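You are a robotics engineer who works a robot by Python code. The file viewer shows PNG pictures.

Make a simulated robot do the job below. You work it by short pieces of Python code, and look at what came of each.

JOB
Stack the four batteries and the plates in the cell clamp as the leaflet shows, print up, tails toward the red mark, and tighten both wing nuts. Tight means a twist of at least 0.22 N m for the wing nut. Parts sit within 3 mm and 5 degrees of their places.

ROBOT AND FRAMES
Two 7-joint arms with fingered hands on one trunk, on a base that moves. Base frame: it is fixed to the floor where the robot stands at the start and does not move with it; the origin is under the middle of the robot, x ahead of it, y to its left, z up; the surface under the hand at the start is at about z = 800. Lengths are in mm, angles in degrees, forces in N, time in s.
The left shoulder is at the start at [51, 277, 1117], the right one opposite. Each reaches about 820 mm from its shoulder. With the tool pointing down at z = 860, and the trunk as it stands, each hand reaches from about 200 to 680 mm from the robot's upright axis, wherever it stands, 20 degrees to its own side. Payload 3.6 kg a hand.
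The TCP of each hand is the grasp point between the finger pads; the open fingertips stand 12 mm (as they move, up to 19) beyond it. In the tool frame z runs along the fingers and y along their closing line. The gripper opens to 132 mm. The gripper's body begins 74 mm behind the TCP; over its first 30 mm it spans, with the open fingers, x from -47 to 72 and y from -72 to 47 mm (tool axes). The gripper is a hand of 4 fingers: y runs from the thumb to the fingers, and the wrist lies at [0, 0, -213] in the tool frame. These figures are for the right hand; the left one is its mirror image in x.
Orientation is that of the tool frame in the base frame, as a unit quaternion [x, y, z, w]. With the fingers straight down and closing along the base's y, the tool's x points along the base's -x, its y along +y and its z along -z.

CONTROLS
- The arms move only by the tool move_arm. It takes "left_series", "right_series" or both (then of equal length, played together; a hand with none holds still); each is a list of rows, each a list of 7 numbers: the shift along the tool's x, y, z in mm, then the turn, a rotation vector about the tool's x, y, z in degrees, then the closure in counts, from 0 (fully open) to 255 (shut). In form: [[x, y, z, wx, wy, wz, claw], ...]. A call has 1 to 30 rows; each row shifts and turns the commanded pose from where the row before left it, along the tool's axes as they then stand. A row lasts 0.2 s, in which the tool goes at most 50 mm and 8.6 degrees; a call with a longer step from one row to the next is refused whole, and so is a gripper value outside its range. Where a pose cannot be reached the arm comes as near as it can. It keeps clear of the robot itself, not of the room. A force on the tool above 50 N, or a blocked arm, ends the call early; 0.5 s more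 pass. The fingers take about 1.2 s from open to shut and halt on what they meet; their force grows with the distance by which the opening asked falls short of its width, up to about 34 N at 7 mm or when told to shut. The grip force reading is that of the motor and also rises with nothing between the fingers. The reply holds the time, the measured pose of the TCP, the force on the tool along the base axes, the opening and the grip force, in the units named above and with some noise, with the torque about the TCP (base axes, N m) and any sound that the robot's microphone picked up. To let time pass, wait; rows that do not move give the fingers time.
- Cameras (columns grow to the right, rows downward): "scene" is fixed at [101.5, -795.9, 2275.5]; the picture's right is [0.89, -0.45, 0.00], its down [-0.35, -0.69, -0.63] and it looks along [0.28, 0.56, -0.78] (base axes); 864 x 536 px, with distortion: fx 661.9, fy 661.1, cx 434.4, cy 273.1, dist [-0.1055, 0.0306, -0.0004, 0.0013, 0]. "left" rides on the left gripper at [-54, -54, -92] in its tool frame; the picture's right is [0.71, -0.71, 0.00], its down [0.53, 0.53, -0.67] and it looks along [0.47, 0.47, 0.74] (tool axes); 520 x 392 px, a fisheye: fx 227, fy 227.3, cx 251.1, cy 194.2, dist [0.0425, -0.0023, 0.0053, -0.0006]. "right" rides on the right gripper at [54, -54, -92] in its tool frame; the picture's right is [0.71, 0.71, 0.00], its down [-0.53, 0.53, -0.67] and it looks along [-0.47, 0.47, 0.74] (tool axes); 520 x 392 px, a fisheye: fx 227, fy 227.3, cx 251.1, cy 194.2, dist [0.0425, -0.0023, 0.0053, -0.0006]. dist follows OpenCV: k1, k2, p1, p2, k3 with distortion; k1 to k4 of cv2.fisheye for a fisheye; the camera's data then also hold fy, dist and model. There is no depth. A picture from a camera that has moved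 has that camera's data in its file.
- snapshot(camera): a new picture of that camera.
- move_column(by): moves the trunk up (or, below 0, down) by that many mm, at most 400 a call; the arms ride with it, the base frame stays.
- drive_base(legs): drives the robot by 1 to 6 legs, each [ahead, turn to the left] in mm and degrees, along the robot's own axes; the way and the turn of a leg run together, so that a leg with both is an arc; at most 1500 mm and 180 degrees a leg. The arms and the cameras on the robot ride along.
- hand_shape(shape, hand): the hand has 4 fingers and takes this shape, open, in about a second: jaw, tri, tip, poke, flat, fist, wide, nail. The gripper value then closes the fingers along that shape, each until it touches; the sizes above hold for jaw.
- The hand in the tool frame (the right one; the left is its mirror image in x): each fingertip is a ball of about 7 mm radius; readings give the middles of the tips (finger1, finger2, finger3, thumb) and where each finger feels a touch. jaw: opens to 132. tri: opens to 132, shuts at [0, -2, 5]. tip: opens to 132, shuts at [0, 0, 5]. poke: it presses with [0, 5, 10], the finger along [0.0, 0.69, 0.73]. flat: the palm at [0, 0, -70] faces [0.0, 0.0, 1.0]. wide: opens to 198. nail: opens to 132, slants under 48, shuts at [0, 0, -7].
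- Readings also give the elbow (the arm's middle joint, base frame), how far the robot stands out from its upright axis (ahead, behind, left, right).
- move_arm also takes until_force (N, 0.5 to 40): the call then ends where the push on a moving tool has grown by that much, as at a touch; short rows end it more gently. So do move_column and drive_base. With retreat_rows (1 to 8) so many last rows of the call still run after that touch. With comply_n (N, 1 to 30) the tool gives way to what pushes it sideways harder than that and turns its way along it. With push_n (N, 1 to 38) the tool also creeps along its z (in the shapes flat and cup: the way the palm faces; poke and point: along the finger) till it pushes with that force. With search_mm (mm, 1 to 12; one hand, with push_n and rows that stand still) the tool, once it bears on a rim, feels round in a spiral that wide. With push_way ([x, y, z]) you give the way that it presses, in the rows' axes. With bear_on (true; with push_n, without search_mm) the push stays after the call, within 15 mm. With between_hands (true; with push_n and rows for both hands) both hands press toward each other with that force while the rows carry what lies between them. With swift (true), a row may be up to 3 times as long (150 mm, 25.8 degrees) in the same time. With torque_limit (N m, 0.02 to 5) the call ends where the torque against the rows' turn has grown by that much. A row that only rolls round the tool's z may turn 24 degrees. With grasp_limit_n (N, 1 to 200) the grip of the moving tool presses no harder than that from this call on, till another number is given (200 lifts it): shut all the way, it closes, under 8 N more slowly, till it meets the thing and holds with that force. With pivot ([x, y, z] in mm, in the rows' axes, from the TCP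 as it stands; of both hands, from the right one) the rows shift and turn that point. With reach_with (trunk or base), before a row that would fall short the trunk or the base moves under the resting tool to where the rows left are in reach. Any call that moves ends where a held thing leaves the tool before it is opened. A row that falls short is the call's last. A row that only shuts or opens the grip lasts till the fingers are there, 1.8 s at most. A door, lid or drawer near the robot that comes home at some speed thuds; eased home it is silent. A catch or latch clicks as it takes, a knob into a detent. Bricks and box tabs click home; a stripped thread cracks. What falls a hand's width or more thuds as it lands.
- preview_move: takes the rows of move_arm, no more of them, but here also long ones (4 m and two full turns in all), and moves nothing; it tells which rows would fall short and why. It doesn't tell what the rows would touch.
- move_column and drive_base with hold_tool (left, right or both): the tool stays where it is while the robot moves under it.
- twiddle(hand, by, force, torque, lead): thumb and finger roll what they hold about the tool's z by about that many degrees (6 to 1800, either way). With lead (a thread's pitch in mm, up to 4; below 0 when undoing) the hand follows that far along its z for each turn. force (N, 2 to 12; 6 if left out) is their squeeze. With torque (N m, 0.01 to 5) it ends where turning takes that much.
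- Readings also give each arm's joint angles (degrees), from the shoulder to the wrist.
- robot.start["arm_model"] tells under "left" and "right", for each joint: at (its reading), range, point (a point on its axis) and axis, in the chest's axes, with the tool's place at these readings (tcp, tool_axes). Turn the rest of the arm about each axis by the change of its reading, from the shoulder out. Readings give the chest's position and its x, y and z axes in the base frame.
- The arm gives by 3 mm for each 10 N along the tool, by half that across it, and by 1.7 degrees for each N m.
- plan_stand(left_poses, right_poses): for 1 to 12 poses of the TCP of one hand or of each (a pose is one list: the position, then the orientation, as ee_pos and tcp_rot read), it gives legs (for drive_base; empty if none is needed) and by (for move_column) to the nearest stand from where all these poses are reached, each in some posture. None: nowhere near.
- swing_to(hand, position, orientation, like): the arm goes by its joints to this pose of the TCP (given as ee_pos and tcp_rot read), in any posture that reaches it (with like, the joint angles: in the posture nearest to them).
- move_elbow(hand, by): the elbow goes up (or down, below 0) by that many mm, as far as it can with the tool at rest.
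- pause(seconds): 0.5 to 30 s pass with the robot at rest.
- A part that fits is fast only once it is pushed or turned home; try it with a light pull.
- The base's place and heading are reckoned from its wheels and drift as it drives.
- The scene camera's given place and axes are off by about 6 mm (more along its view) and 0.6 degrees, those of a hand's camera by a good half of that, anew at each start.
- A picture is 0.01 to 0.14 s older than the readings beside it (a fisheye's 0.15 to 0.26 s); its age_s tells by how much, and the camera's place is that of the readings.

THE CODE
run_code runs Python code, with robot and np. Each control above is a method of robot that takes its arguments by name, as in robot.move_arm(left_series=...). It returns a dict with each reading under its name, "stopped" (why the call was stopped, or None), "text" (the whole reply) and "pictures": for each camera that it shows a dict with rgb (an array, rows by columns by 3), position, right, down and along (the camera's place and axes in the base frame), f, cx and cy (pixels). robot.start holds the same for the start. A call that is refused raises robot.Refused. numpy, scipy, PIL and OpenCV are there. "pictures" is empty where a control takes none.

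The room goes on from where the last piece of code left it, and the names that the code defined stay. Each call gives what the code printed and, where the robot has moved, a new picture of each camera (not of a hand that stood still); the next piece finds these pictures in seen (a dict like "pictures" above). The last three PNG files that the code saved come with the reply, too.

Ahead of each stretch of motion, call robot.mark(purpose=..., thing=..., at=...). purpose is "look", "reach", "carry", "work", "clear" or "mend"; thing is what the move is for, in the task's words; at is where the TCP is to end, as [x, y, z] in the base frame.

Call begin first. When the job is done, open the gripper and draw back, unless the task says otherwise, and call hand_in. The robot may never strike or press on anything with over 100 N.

Request:
begin()

```text
The code runs in /workdir/runs/start0.
time_s: 0.0
left_ee_pos: [428.3, 333.9, 1119.5]
left_tcp_rot: [0.0, 1.0, 0.0, -0.001]
left_force: [-0.4, 0.1, -0.1]
left_moment: [-0.02, 0.0, 0.01]
left_grip_width: 131.9
left_gripper_force: 0.0
left_shape: jaw
left_fingertips: [[-72.9, -0.1, 4.9], [0.1, 72.5, 4.5], [73.1, -0.4, 4.3], [0.0, -72.3, 5.7]]
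left_joint angles: [90.9, 75.3, -50.5, 98.3, -70.9, 115.2, -40.2]
left_elbow: [240.4, 512.3, 1201.4]
right_ee_pos: [450.9, -46.0, 1171.4]
right_tcp_rot: [0.002, 1.0, 0.0, -0.001]
right_force: [0.5, 0.5, 0.6]
right_moment: [0.03, 0.01, 0.0]
right_grip_width: 131.9
right_gripper_force: 0.0
right_shape: jaw
right_fingertips: [[71.9, 0.6, 5.2], [0.4, 72.0, 4.6], [-71.9, 0.4, 5.7], [0.2, -72.9, 5.5]]
right_joint angles: [113.7, 30.3, -57.6, 68.2, 106.5, -115.2, -20.3]
right_elbow: [333.4, -276.4, 1257.4]
trunk travel left (down, up): [-375.0, 301.0]
robot x, y, heading: [3.1, -2.1, -0.2]
stands out: [531.0, 250.0, 582.0, 353.0]
chest position: [11.4, 0.6, 1097.1]
chest axes: [[0.9987, 0.0, -0.0502], [0.0, 1.0, 0.0], [0.0502, 0.0, 0.9987]]
at 0 s; pictures: scene, right, left
```

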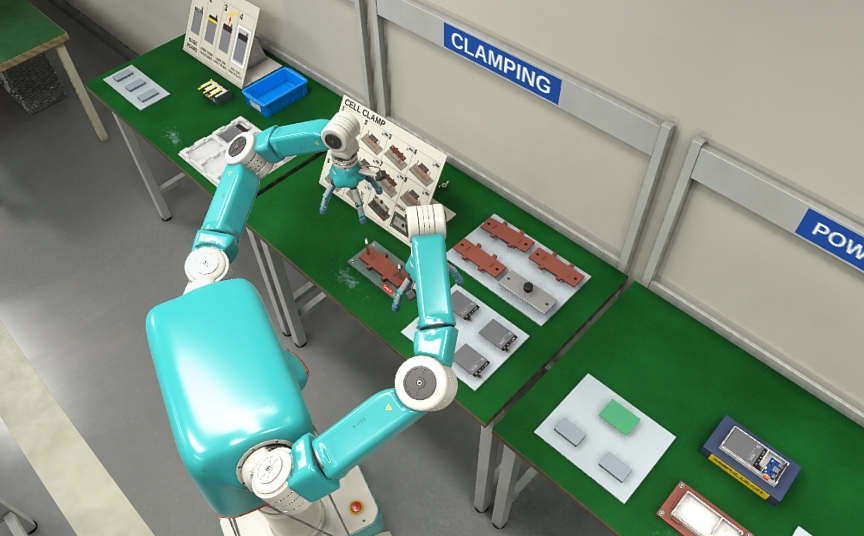

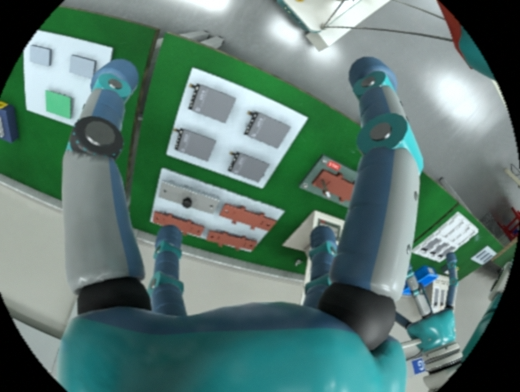

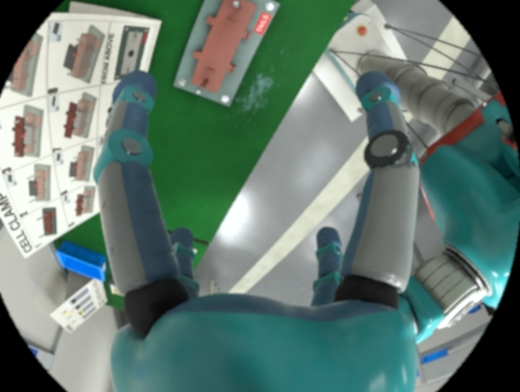

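```python
import cv2, os
from PIL import Image
print(robot.start.keys())
P=robot.start['pictures']
for k in P: print(k,{a:(b if a!='rgb' else b.shape) for a,b in P[k].items()})
def crop(pic,box,s,name,rot=0):
    im=Image.fromarray(pic['rgb'] if isinstance(pic,dict) else pic).crop(box)
    im=im.resize((int(im.width*s),int(im.height*s)),Image.BICUBIC)
    if rot: im=im.rotate(rot,expand=True,resample=Image.BICUBIC)
    im.save(name)
crop(P['scene'],(300,80,480,260),6,'a.png')
crop(P['scene'],(330,200,610,400),4,'b.png')
crop(P['left'],(0,0,300,270),4,'c.png',0)
print(robot.start['arm_model'])
```

```text
dict_keys(['stopped', 'text', 'time_s', 'left_ee_pos', 'left_tcp_rot', 'left_force', 'left_moment', 'left_grip_width', 'left_gripper_force', 'left_shape', 'left_fingertips', 'left_joint angles', 'left_elbow', 'right_ee_pos', 'right_tcp_rot', 'right_force', 'right_moment', 'right_grip_width', 'right_gripper_force', 'right_shape', 'right_fingertips', 'right_joint angles', 'right_elbow', 'trunk travel left (down, up)', 'robot x, y, heading', 'stands out', 'chest position', 'chest axes', 'pictures', 'arm_model'])
scene {'position': array([ 101.5, -795.9, 2275.5]), 'right': array([ 0.8919, -0.4523,  0.    ]), 'down': array([-0.3516, -0.6934, -0.6289]), 'along': array([ 0.2845,  0.5609, -0.7775]), 'f': 661.9, 'cx': 434.4, 'cy': 273.1, 'fy': 661.1, 'dist': array([-0.1055,  0.0306, -0.0004,  0.0013,  0.    ]), 'model': 'radial', 'age_s': 0.055, 'rgb': (536, 864, 3)}
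right {'position': array([ 396.9, -101.9, 1264. ]), 'right': array([-7.059e-01,  7.083e-01,  7.000e-04]), 'down': array([0.5277, 0.5253, 0.6676]), 'along': array([ 0.4724,  0.4716, -0.7446]), 'f': 227.0, 'cx': 251.1, 'cy': 194.2, 'fy': 227.3, 'dist': array([ 0.0425, -0.0023,  0.0053, -0.0006]), 'model': 'fisheye', 'age_s': 0.224, 'rgb': (392, 520, 3)}
left {'position': array([ 481.8,  280.9, 1211.5]), 'right': array([-7.062e-01, -7.080e-01,  5.000e-04]), 'down': array([-0.5254,  0.5246,  0.6698]), 'along': array([-0.4745,  0.4729, -0.7425]), 'f': 227.0, 'cx': 251.1, 'cy': 194.2, 'fy': 227.3, 'dist': array([ 0.0425, -0.0023,  0.0053, -0.0006]), 'model': 'fisheye', 'age_s': 0.24, 'rgb': (392, 520, 3)}
{'left': {'at': [90.87, 75.26, -50.48, 98.27, -70.87, 115.22, -40.2], 'range': [[-66.0, 170.0], [-23.0, 147.0], [-147.0, 147.0], [2.0, 144.0], [-164.0, 164.0], [-115.0, 115.0], [-172.0, 172.0]], 'point': [[18.9, 214.5, 1.5], [39.0, 276.5, 21.0], [88.4, 352.2, 45.2], [222.7, 511.8, 116.3], [292.4, 469.0, 167.8], [402.4, 333.7, 256.9], [405.2, 333.7, 202.0]], 'axis': [[0.0003, -0.9553, -0.2956], [-0.0161, -0.2955, 0.9552], [-0.5286, -0.8084, -0.259], [0.5525, -0.0959, -0.828], [-0.5618, 0.6909, -0.455], [0.7628, 0.6455, 0.0383], [-0.0502, 0.0, 0.9987]], 'slides': [False, False, False, False, False, False, False], 'tcp': [413.1, 333.7, 44.3], 'tool_axes': [[-0.9987, 0.0, -0.0502], [0.0, 1.0, 0.0], [0.0502, 0.0, -0.9987]]}, 'right': {'at': [113.71, 30.28, -57.63, 68.21, 106.5, -115.21, -20.3], 'range': [[-66.0, 170.0], [-23.0, 147.0], [-147.0, 147.0], [2.0, 144.0], [-164.0, 164.0], [-115.0, 115.0], [-172.0, 172.0]], 'point': [[18.9, -214.6, 1.5], [37.3, -274.3, 28.4], [120.7, -283.8, 69.8], [314.2, -278.0, 175.0], [365.8, -212.8, 224.4], [423.3, -46.8, 310.8], [426.0, -46.8, 255.9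]], 'axis': [[-0.0003, -0.9554, 0.2955], [0.4029, -0.2705, -0.8743], [0.8914, -0.1007, 0.4419], [-0.4515, -0.284, 0.8459], [0.2934, 0.848, 0.4414], [0.9362, -0.3484, 0.047], [0.0502, 0.0001, -0.9987]], 'slides': [False, False, False, False, False, False, False], 'tcp': [433.9, -46.7, 98.2], 'tool_axes': [[-0.9987, 0.0016, -0.0502], [0.0016, 1.0, 0.0002], [0.0502, 0.0001, -0.9987]]}}
at 0 s; pictures: a.png, b.png, c.png
```

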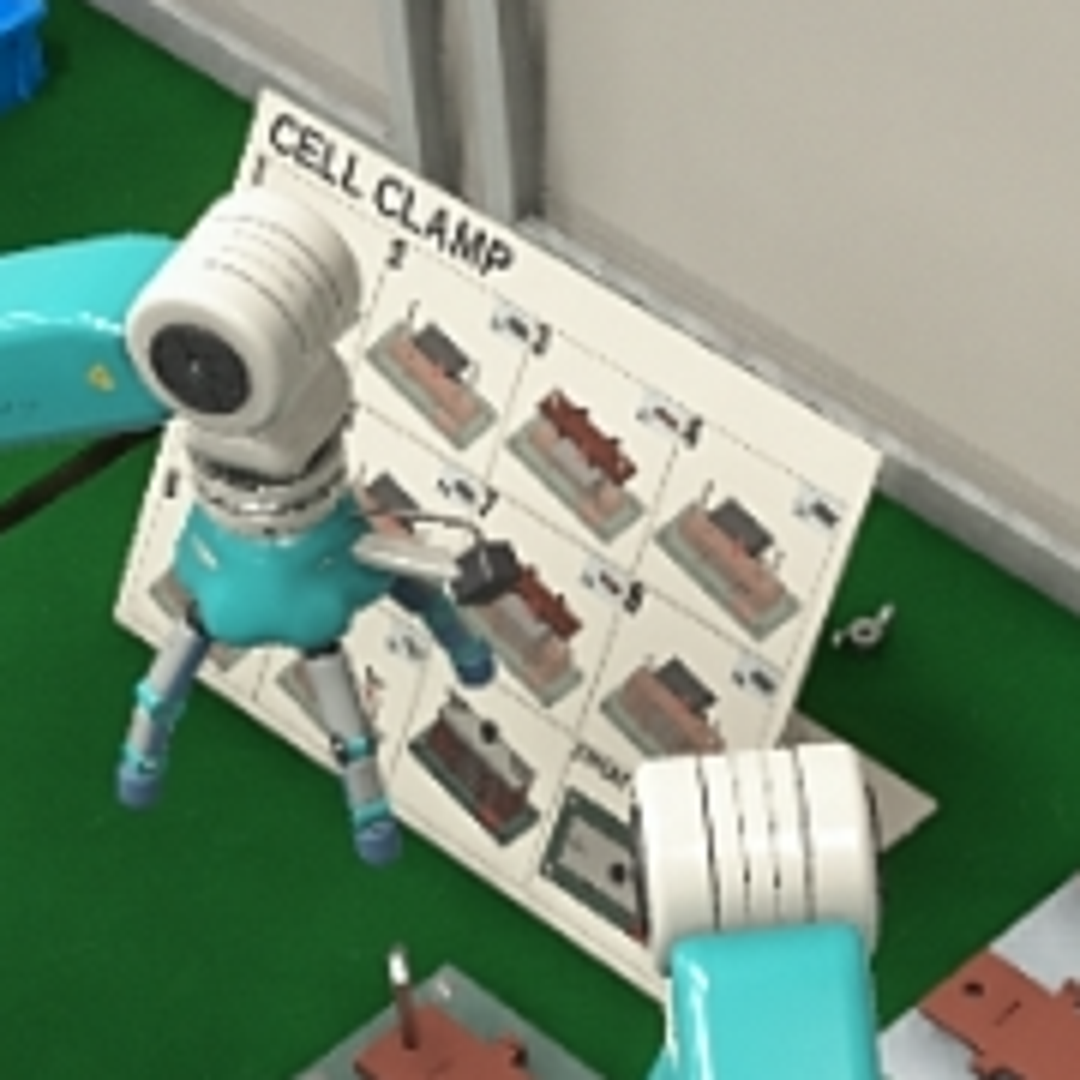

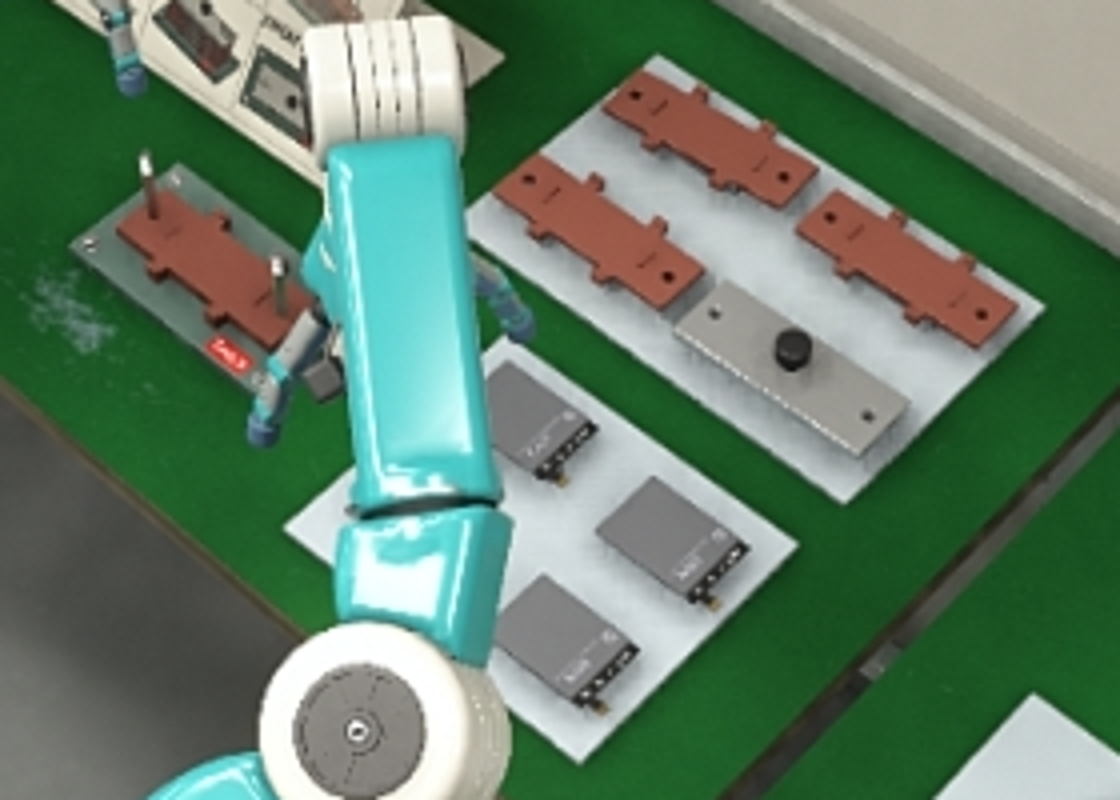

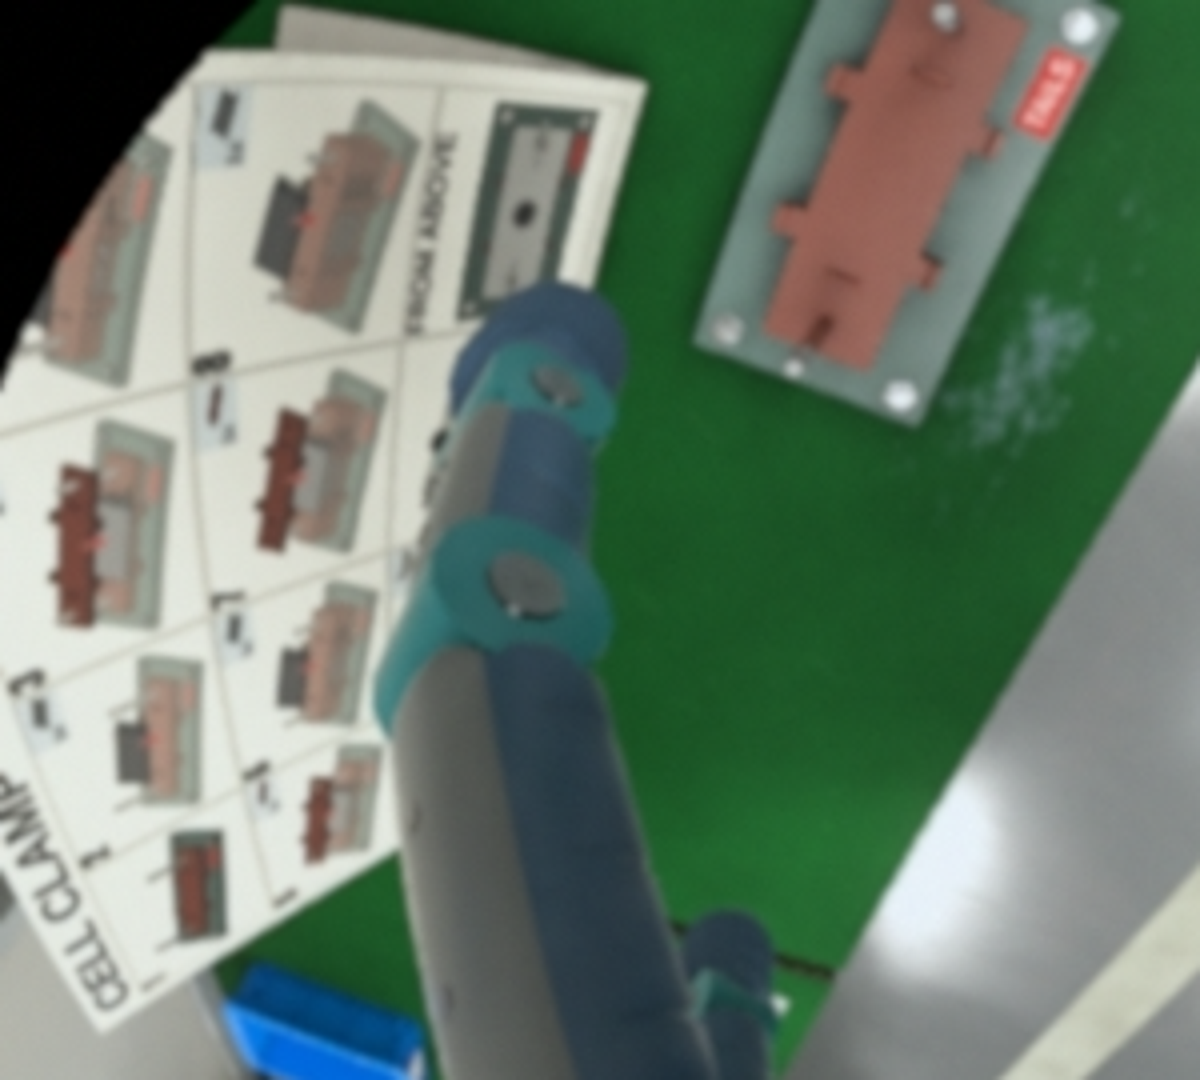

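```python
from scipy.spatial.transform import Rotation as Rot
def proj(pic,X):
    X=np.atleast_2d(np.asarray(X,float))
    d=X-np.asarray(pic['position'])
    x=d@np.asarray(pic['right']);y=d@np.asarray(pic['down']);z=d@np.asarray(pic['along'])
    k=pic['dist']
    if pic['model']=='fisheye':
        r=np.hypot(x,y);th=np.arctan2(r,z)
        td=th*(1+k[0]*th**2+k[1]*th**4+k[2]*th**6+k[3]*th**8)
        s=td/np.maximum(r,1e-9)
        return np.c_[pic['f']*x*s+pic['cx'],pic['fy']*y*s+pic['cy']]
    x=x/z;y=y/z;r2=x*x+y*y
    c=1+k[0]*r2+k[1]*r2**2+k[4]*r2**3
    xd=x*c+2*k[2]*x*y+k[3]*(r2+2*x*x);yd=y*c+k[2]*(r2+2*y*y)+2*k[3]*x*y
    return np.c_[pic['f']*xd+pic['cx'],pic['fy']*yd+pic['cy']]
def ray(pic,uv):
    uv=np.atleast_2d(np.asarray(uv,float));k=pic['dist']
    xd=(uv[:,0]-pic['cx'])/pic['f'];yd=(uv[:,1]-pic['cy'])/pic['fy']
    if pic['model']=='fisheye':
        td=np.hypot(xd,yd);th=td.copy()
        for i in range(30):
            th=td/(1+k[0]*th**2+k[1]*th**4+k[2]*th**6+k[3]*th**8)
        s=np.sin(th)/np.maximum(td,1e-9)
        v=np.c_[xd*s,yd*s,np.cos(th)]
    else:
        x=xd.copy();y=yd.copy()
        for i in range(30):
            r2=x*x+y*y;c=1+k[0]*r2+k[1]*r2**2+k[4]*r2**3
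            x=(xd-2*k[2]*x*y-k[3]*(r2+2*x*x))/c;y=(yd-k[2]*(r2+2*y*y)-2*k[3]*x*y)/c
        v=np.c_[x,y,np.ones(len(x))]
    M=np.array([pic['right'],pic['down'],pic['along']])
    v=v@M
    return v/np.linalg.norm(v,axis=1,keepdims=True)
def onz(pic,uv,z):
    v=ray(pic,uv);p=np.asarray(pic['position'])
    return p+v*((z-p[2])/v[:,2])[:,None]
def tri(obs):
    A=np.zeros((3,3));b=np.zeros(3)
    for pic,uv in obs:
        v=ray(pic,uv)[0];M=np.eye(3)-np.outer(v,v);A+=M;b+=M@pic['position']
    X=np.linalg.solve(A,b)
    return X,[np.round(proj(p,X)[0]-uv,1) for p,uv in obs]
def plane_view(pic,O,U,V,w,h,s):
    # image col along U, row along V
    c,r=np.meshgrid(np.arange(int(w*s))/s,np.arange(int(h*s))/s)
    X=np.asarray(O)+c.reshape(-1,1)*np.asarray(U)+r.reshape(-1,1)*np.asarray(V)
    uv=proj(pic,X).reshape(c.shape+(2,)).astype(np.float32)
    return cv2.remap(np.ascontiguousarray(pic['rgb']),uv[...,0],uv[...,1],cv2.INTER_CUBIC)
def top(pic,x0,x1,y0,y1,z,s,name=None,grid=50,marks=()):
    # up = +x, left = +y
    im=plane_view(pic,[x1,y1,z],[0,-1,0],[-1,0,0],y1-y0,x1-x0,s).copy()
    if grid:
        for x in np.arange(np.ceil(x0/grid)*grid,x1,grid):
            r=int(round((x1-x)*s));cv2.line(im,(0,r),(10,r),(255,255,0),1);cv2.putText(im,str(int(x)),(12,r+4),0,0.4,(255,255,0),1)
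            for y in np.arange(np.ceil(y0/grid)*grid,y1,grid):
                c=int(round((y1-y)*s));cv2.drawMarker(im,(c,r),(255,255,0),cv2.MARKER_CROSS,5,1)
        for y in np.arange(np.ceil(y0/grid)*grid,y1,grid):
            c=int(round((y1-y)*s));cv2.line(im,(c,0),(c,10),(255,255,0),1);cv2.putText(im,str(int(y)),(c-12,22),0,0.4,(255,255,0),1)
    for m in marks:
        cv2.drawMarker(im,(int(round((y1-m[1])*s)),int(round((x1-m[0])*s))),(0,255,255),cv2.MARKER_TILTED_CROSS,9,1)
    if name: Image.fromarray(im).save(name)
    return im
top(P['scene'],250,950,-350,650,800,1.2,'a.png')
top(P['right'],250,950,-350,650,800,1.2,'b.png')
top(P['left'],250,950,-350,650,800,1.2,'c.png')
```

```text
at 0 s; pictures: a.png, b.png, c.png
```

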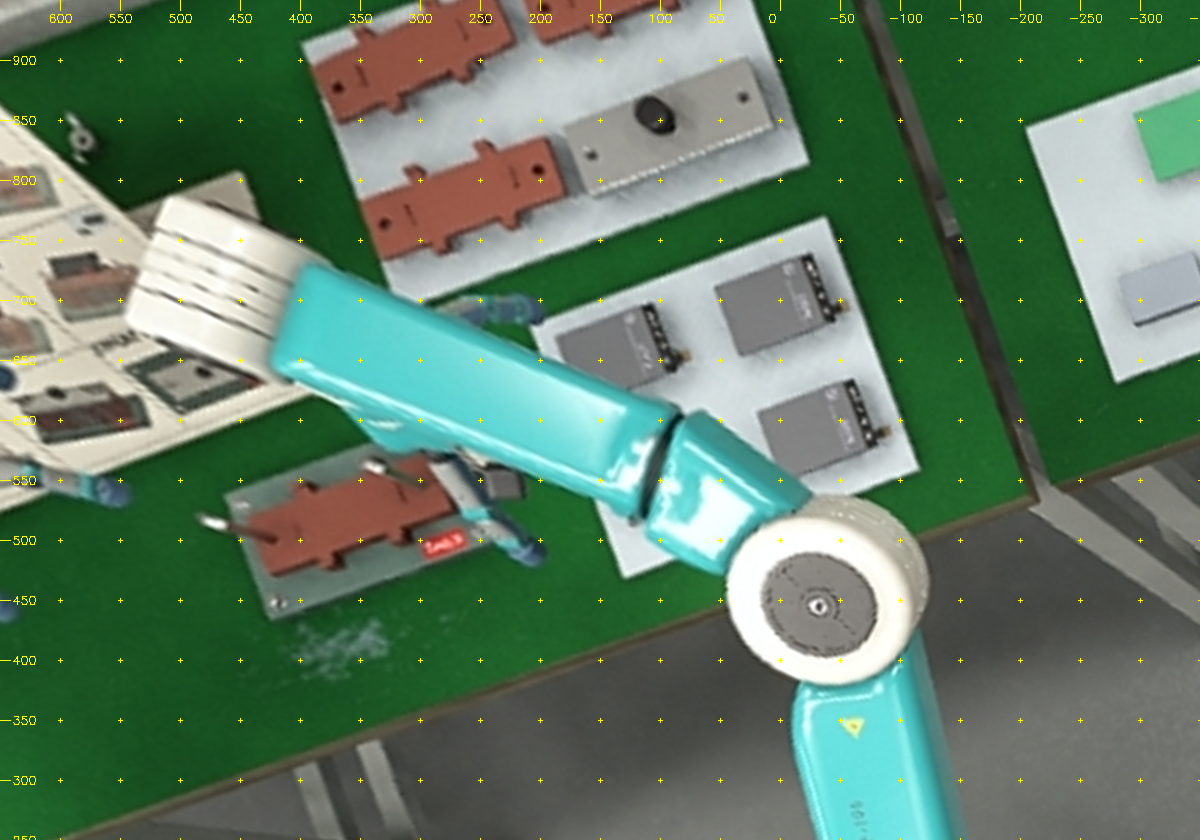

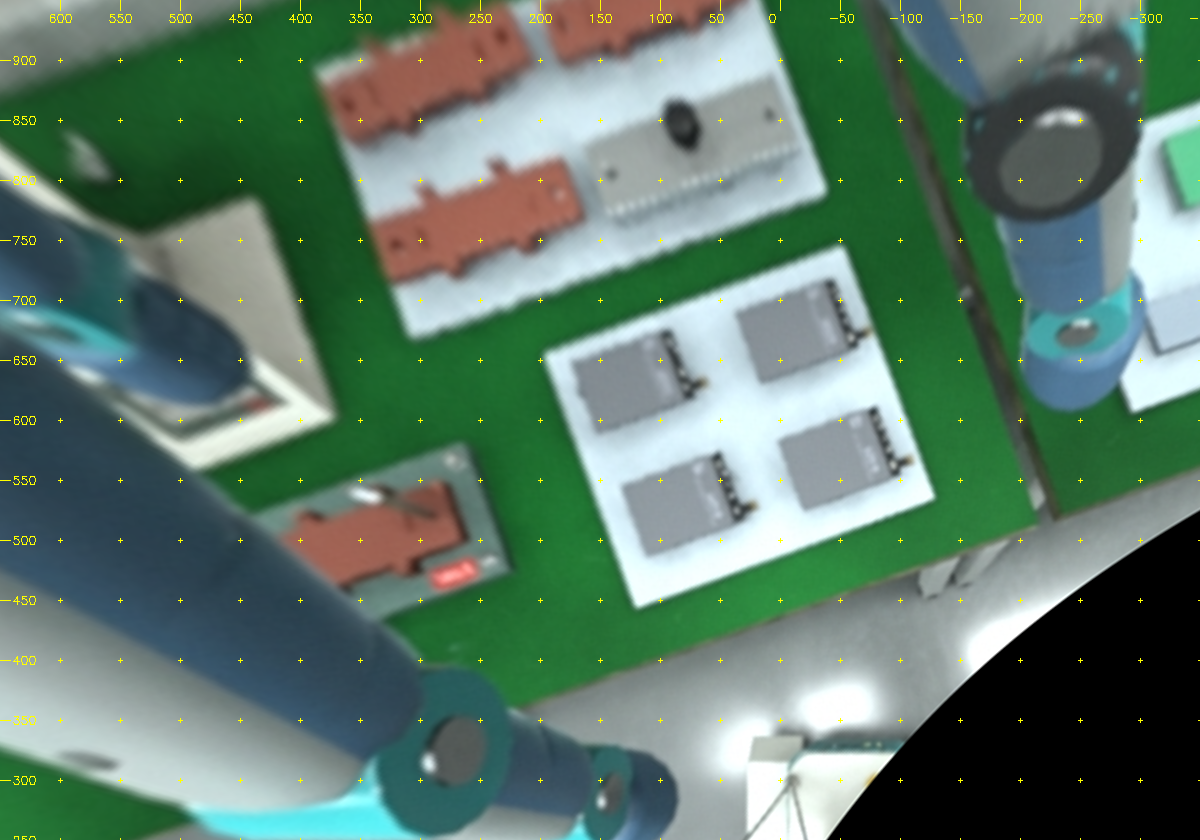

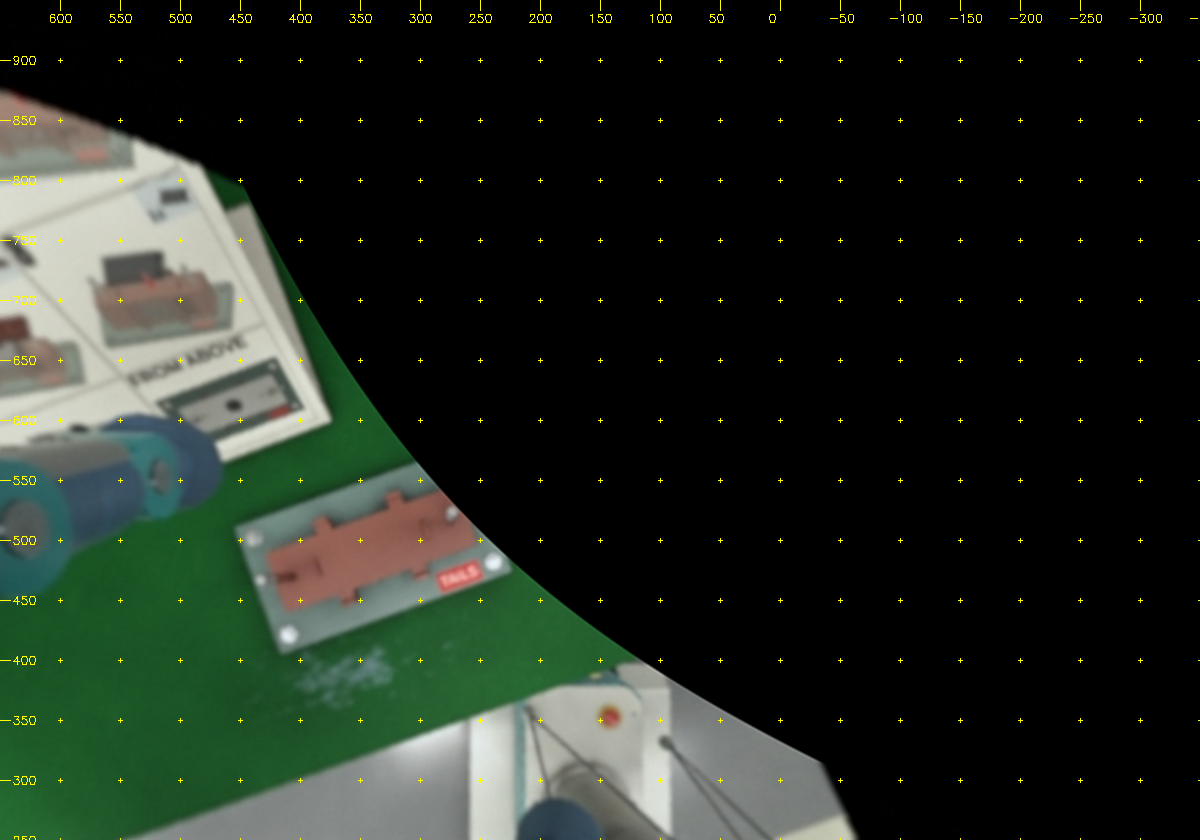

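```python
def avg(cam,n=8):
    ps=[robot.snapshot(camera=cam)['pictures'][cam] for i in range(n)]
    p=dict(ps[-1]);p['rgb']=np.clip(np.mean([q['rgb'].astype(float) for q in ps],0)+.5,0,255).astype(np.uint8)
    for k in ('position','right','down','along'): p[k]=np.mean([q[k] for q in ps],0)
    return p
S0=avg('scene');L0=avg('left');R0=avg('right')
print(onz(L0,[[194,251]],800), proj(S0,onz(L0,[[194,251]],800)))
crop(S0,(200,100,400,300),5,'a.png')
crop(L0,(120,180,280,340),6,'b.png')
crop(R0,(140,130,380,290),5,'c.png')
print(robot.pause.__doc__)
```

```text
[[173.36604099 855.17614592 800.        ]] [[221.47728645 197.58880004]]
None
at 0 s; pictures: a.png, b.png, c.png
```

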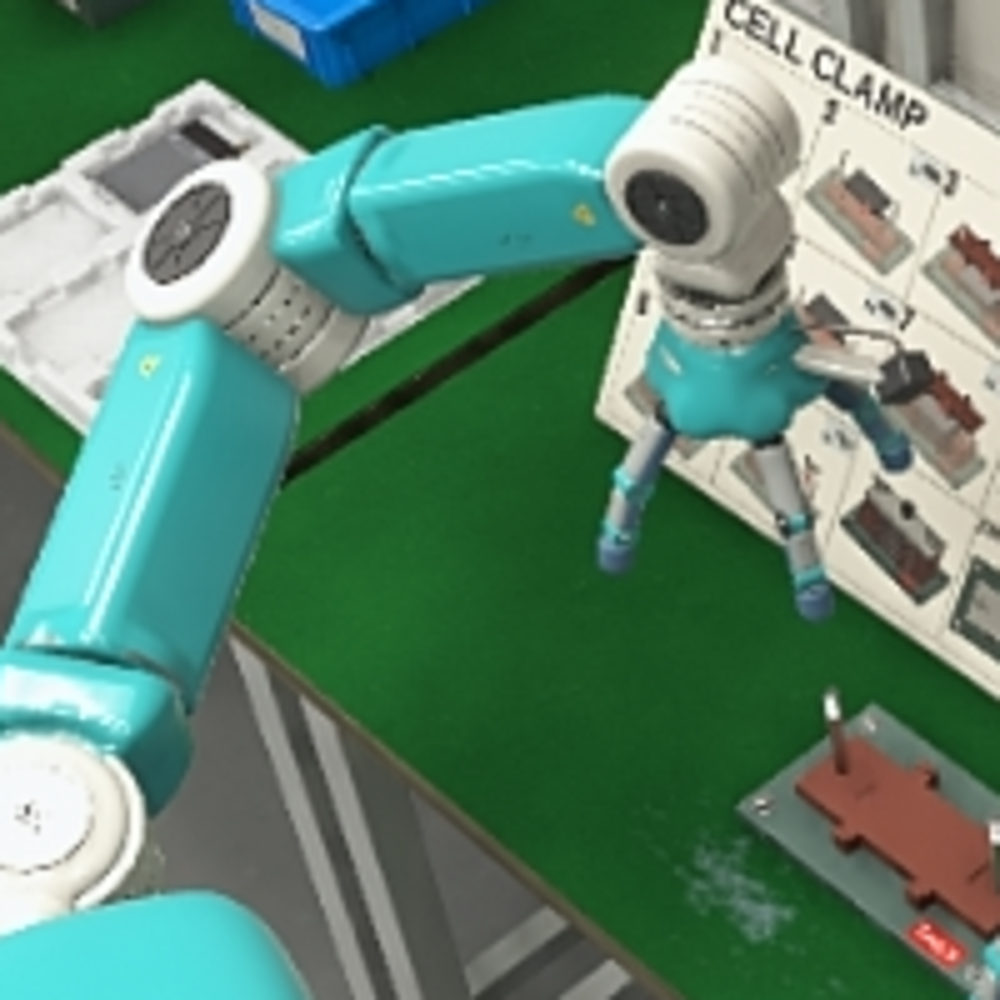

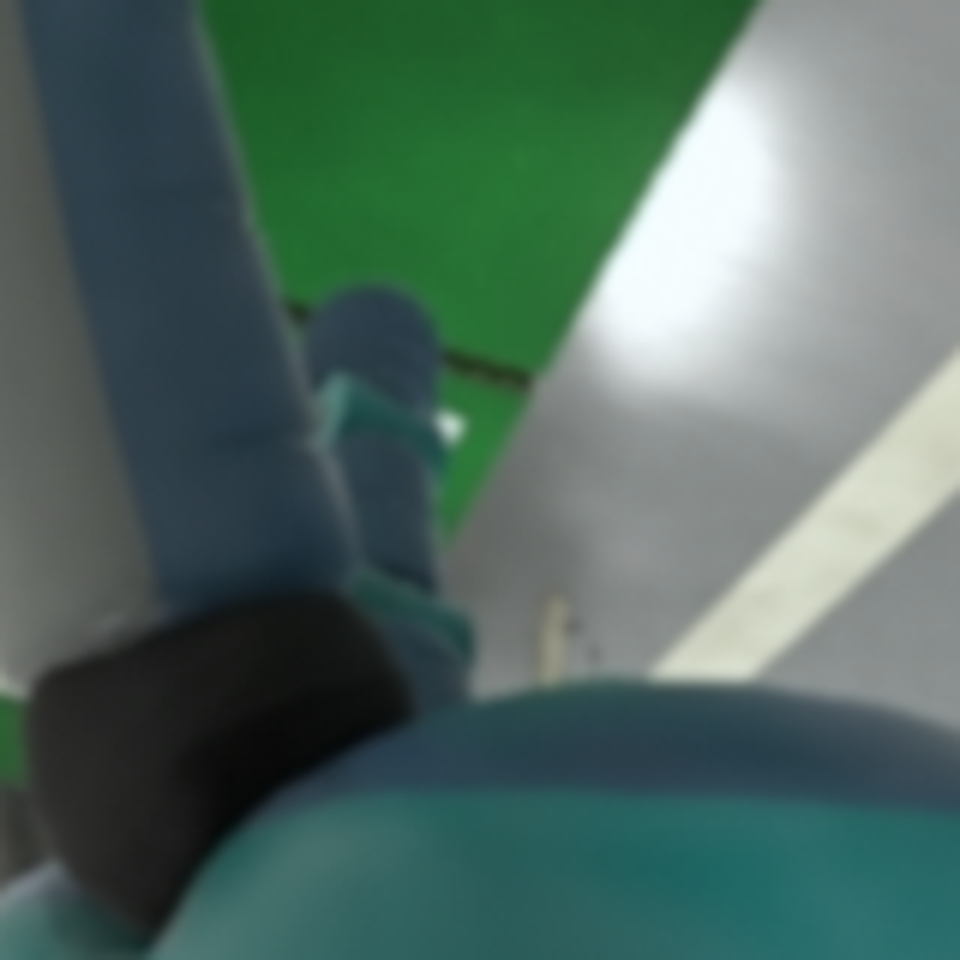

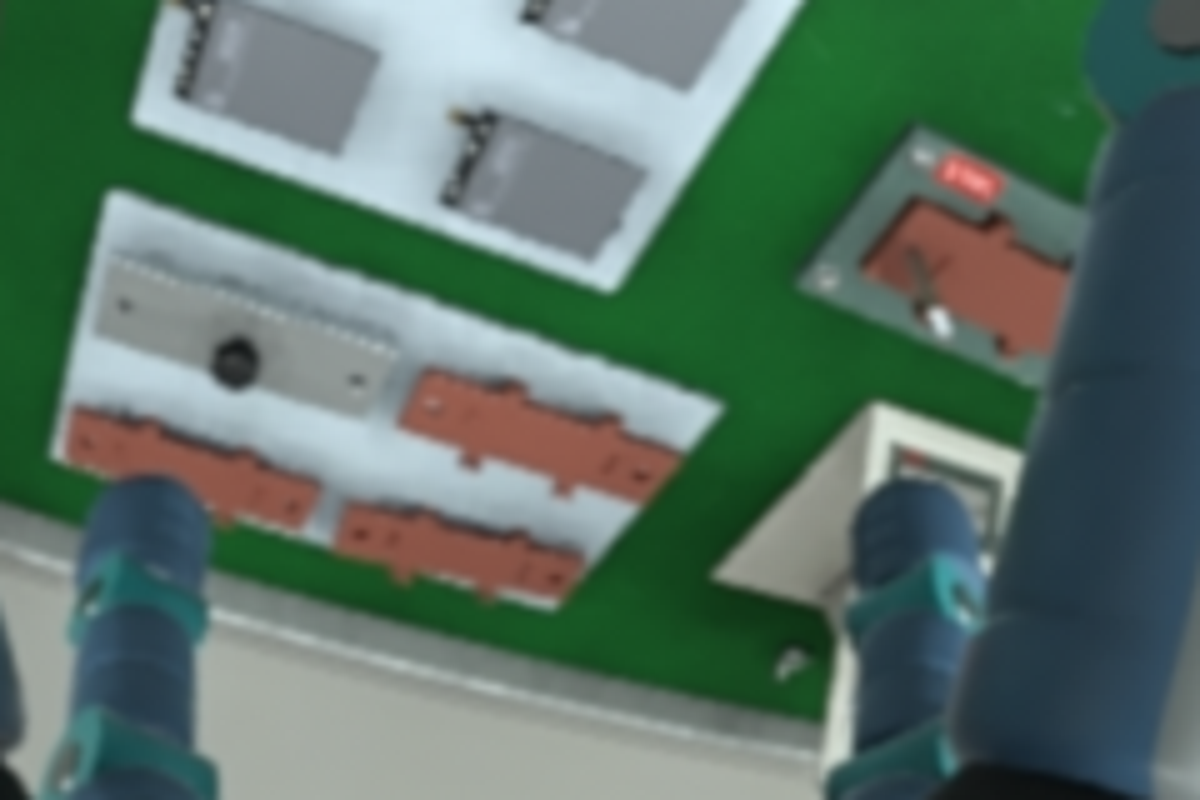

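```python
BR=onz(L0,[[161.5,20.5]],802)[0]; print(BR)
# top left corner: triangulate
print(tri([(S0,[343.5,94.8]),(L0,[26,257.5])]))
print(onz(S0,[[319,182]],800))
ang=np.radians(19.4)
U=np.array([np.cos(ang),np.sin(ang),0]);V=np.array([-np.sin(ang),np.cos(ang),0]);Z=np.array([0,0,1.])
TL=tri([(S0,[343.5,94.8]),(L0,[26,257.5])])[0]
d=TL-BR;print(d@U,d@V,d[2])
upl=(d@U)*U+d[2]*Z;H=np.linalg.norm(upl);upl/=H
for n,p in (('a',S0),('b',L0)):
    im=plane_view(p,BR+V*(d@V+30)+upl*(H+30),-V,-upl,d@V+60,H+60,3)
    Image.fromarray(im).save(n+'.png')
```

```text
[598.47908103 373.62352289 802.        ]
(array([ 600.47496703,  822.56802786, 1066.15619835]), [array([-3.5,  1.6]), array([-5.1, -1.9])])
[[479.34651325 777.76012372 800.        ]]
151.00447981597125 422.79167349531934 264.15619835439406
at 0 s; pictures: a.png, b.png
```

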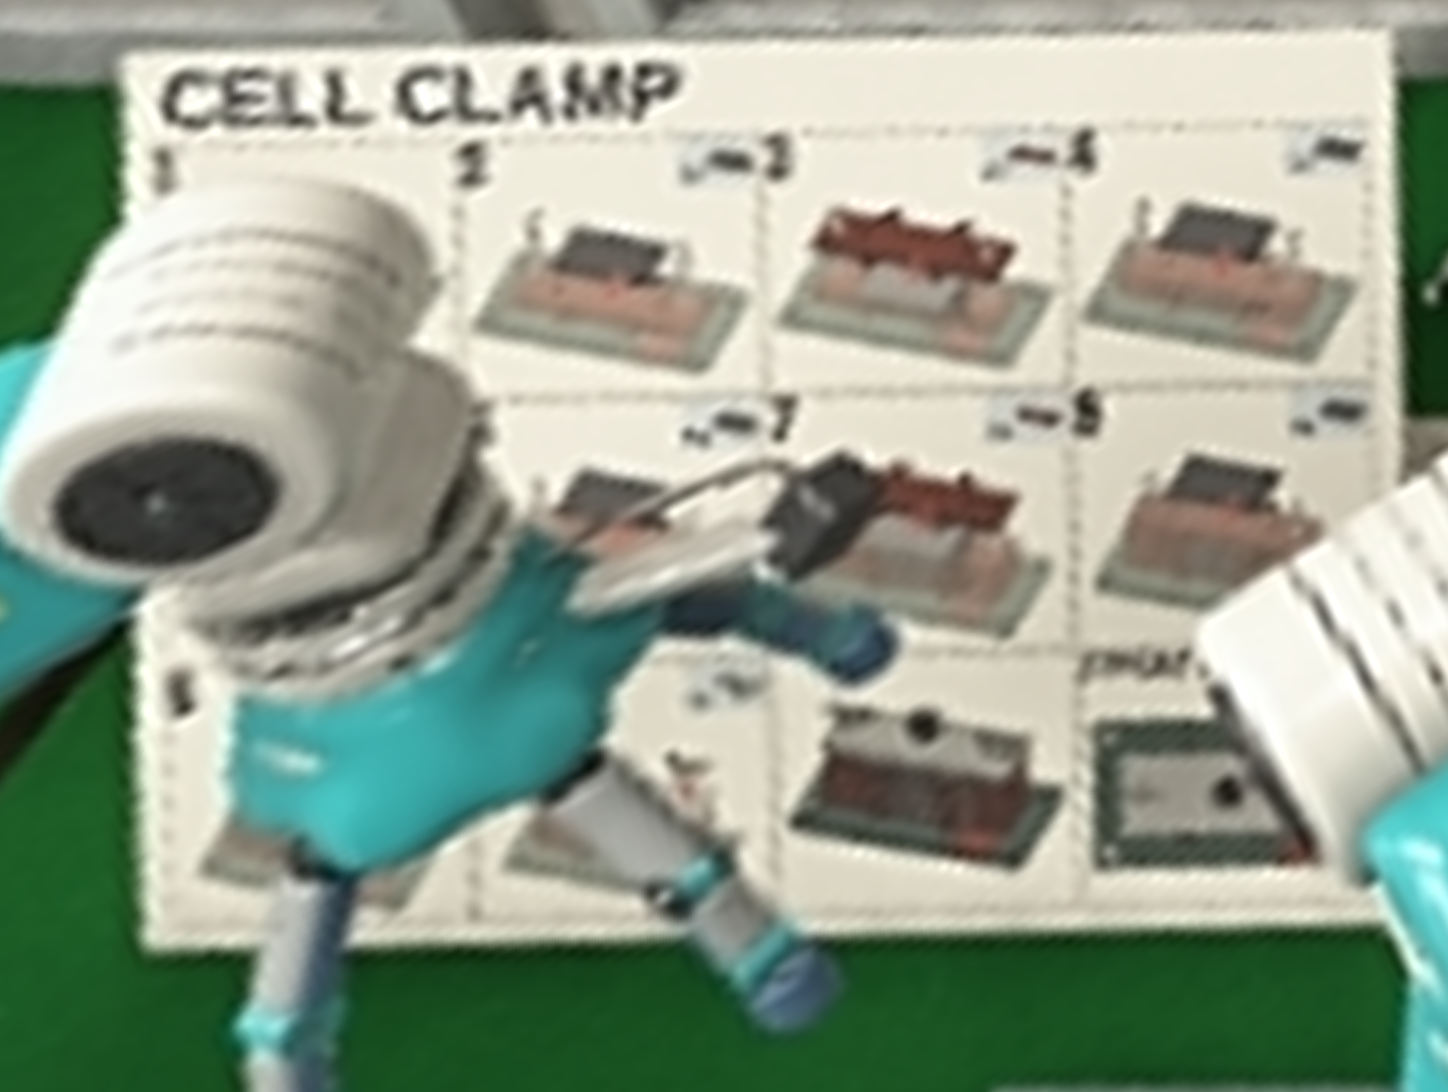

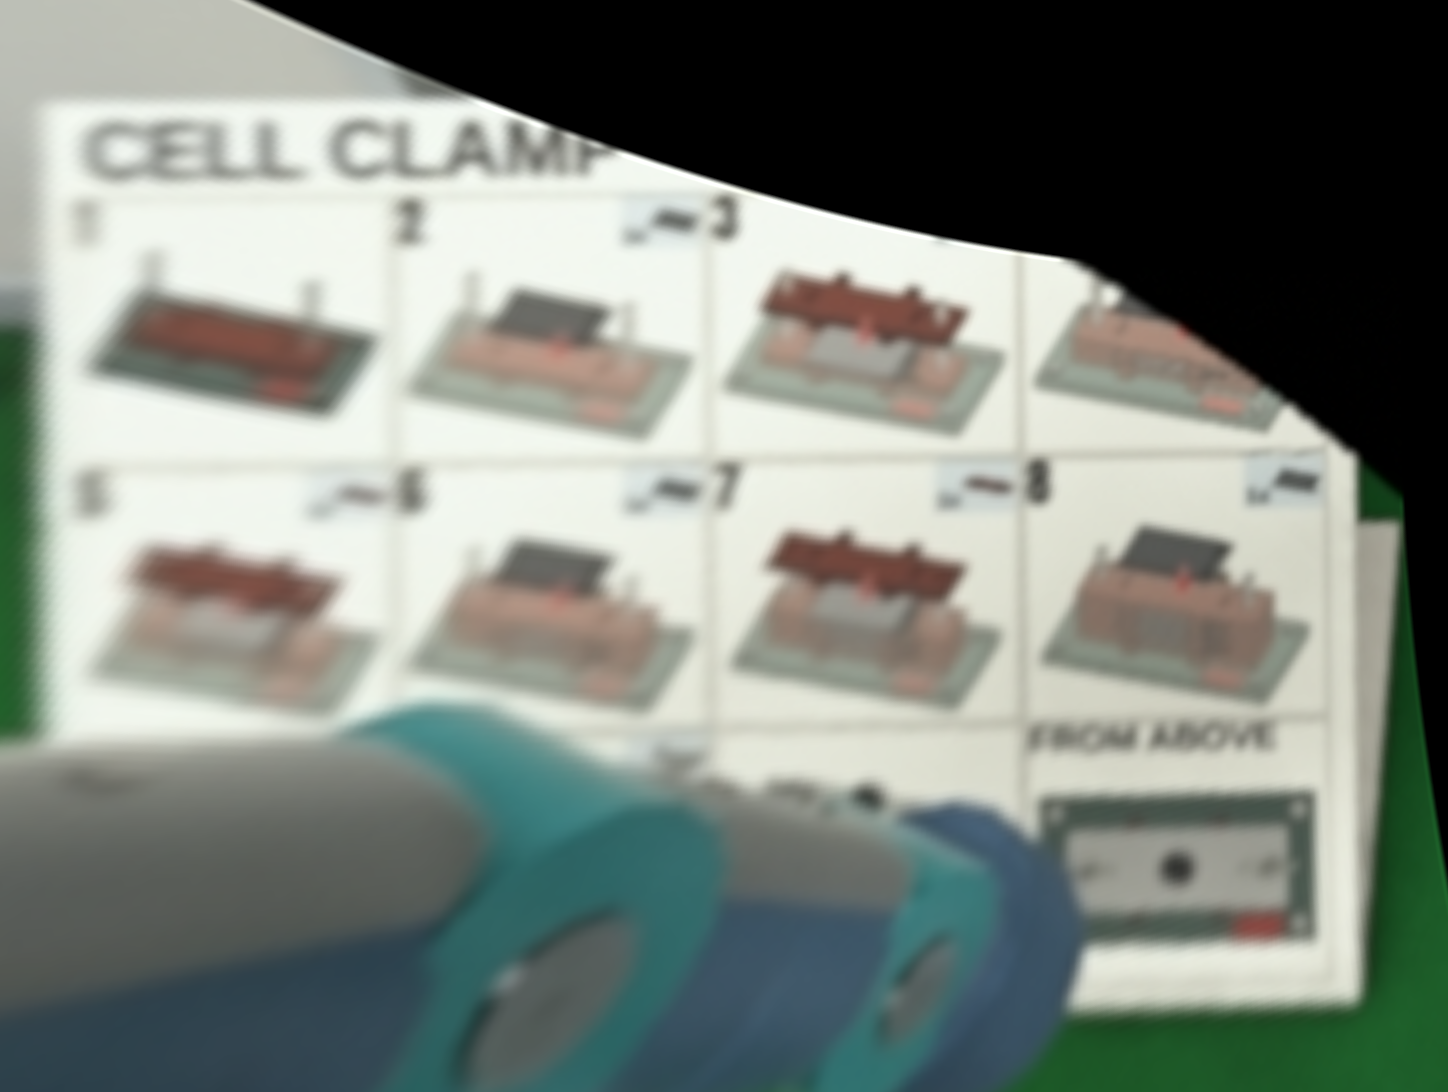

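```python
crop(S0,(420,160,480,220),16,'a.png')
crop(S0,(340,225,430,310),12,'b.png')
crop(S0,(500,250,864,536),3.4,'c.png')
```

```text
at 0 s; pictures: a.png, b.png, c.png
```

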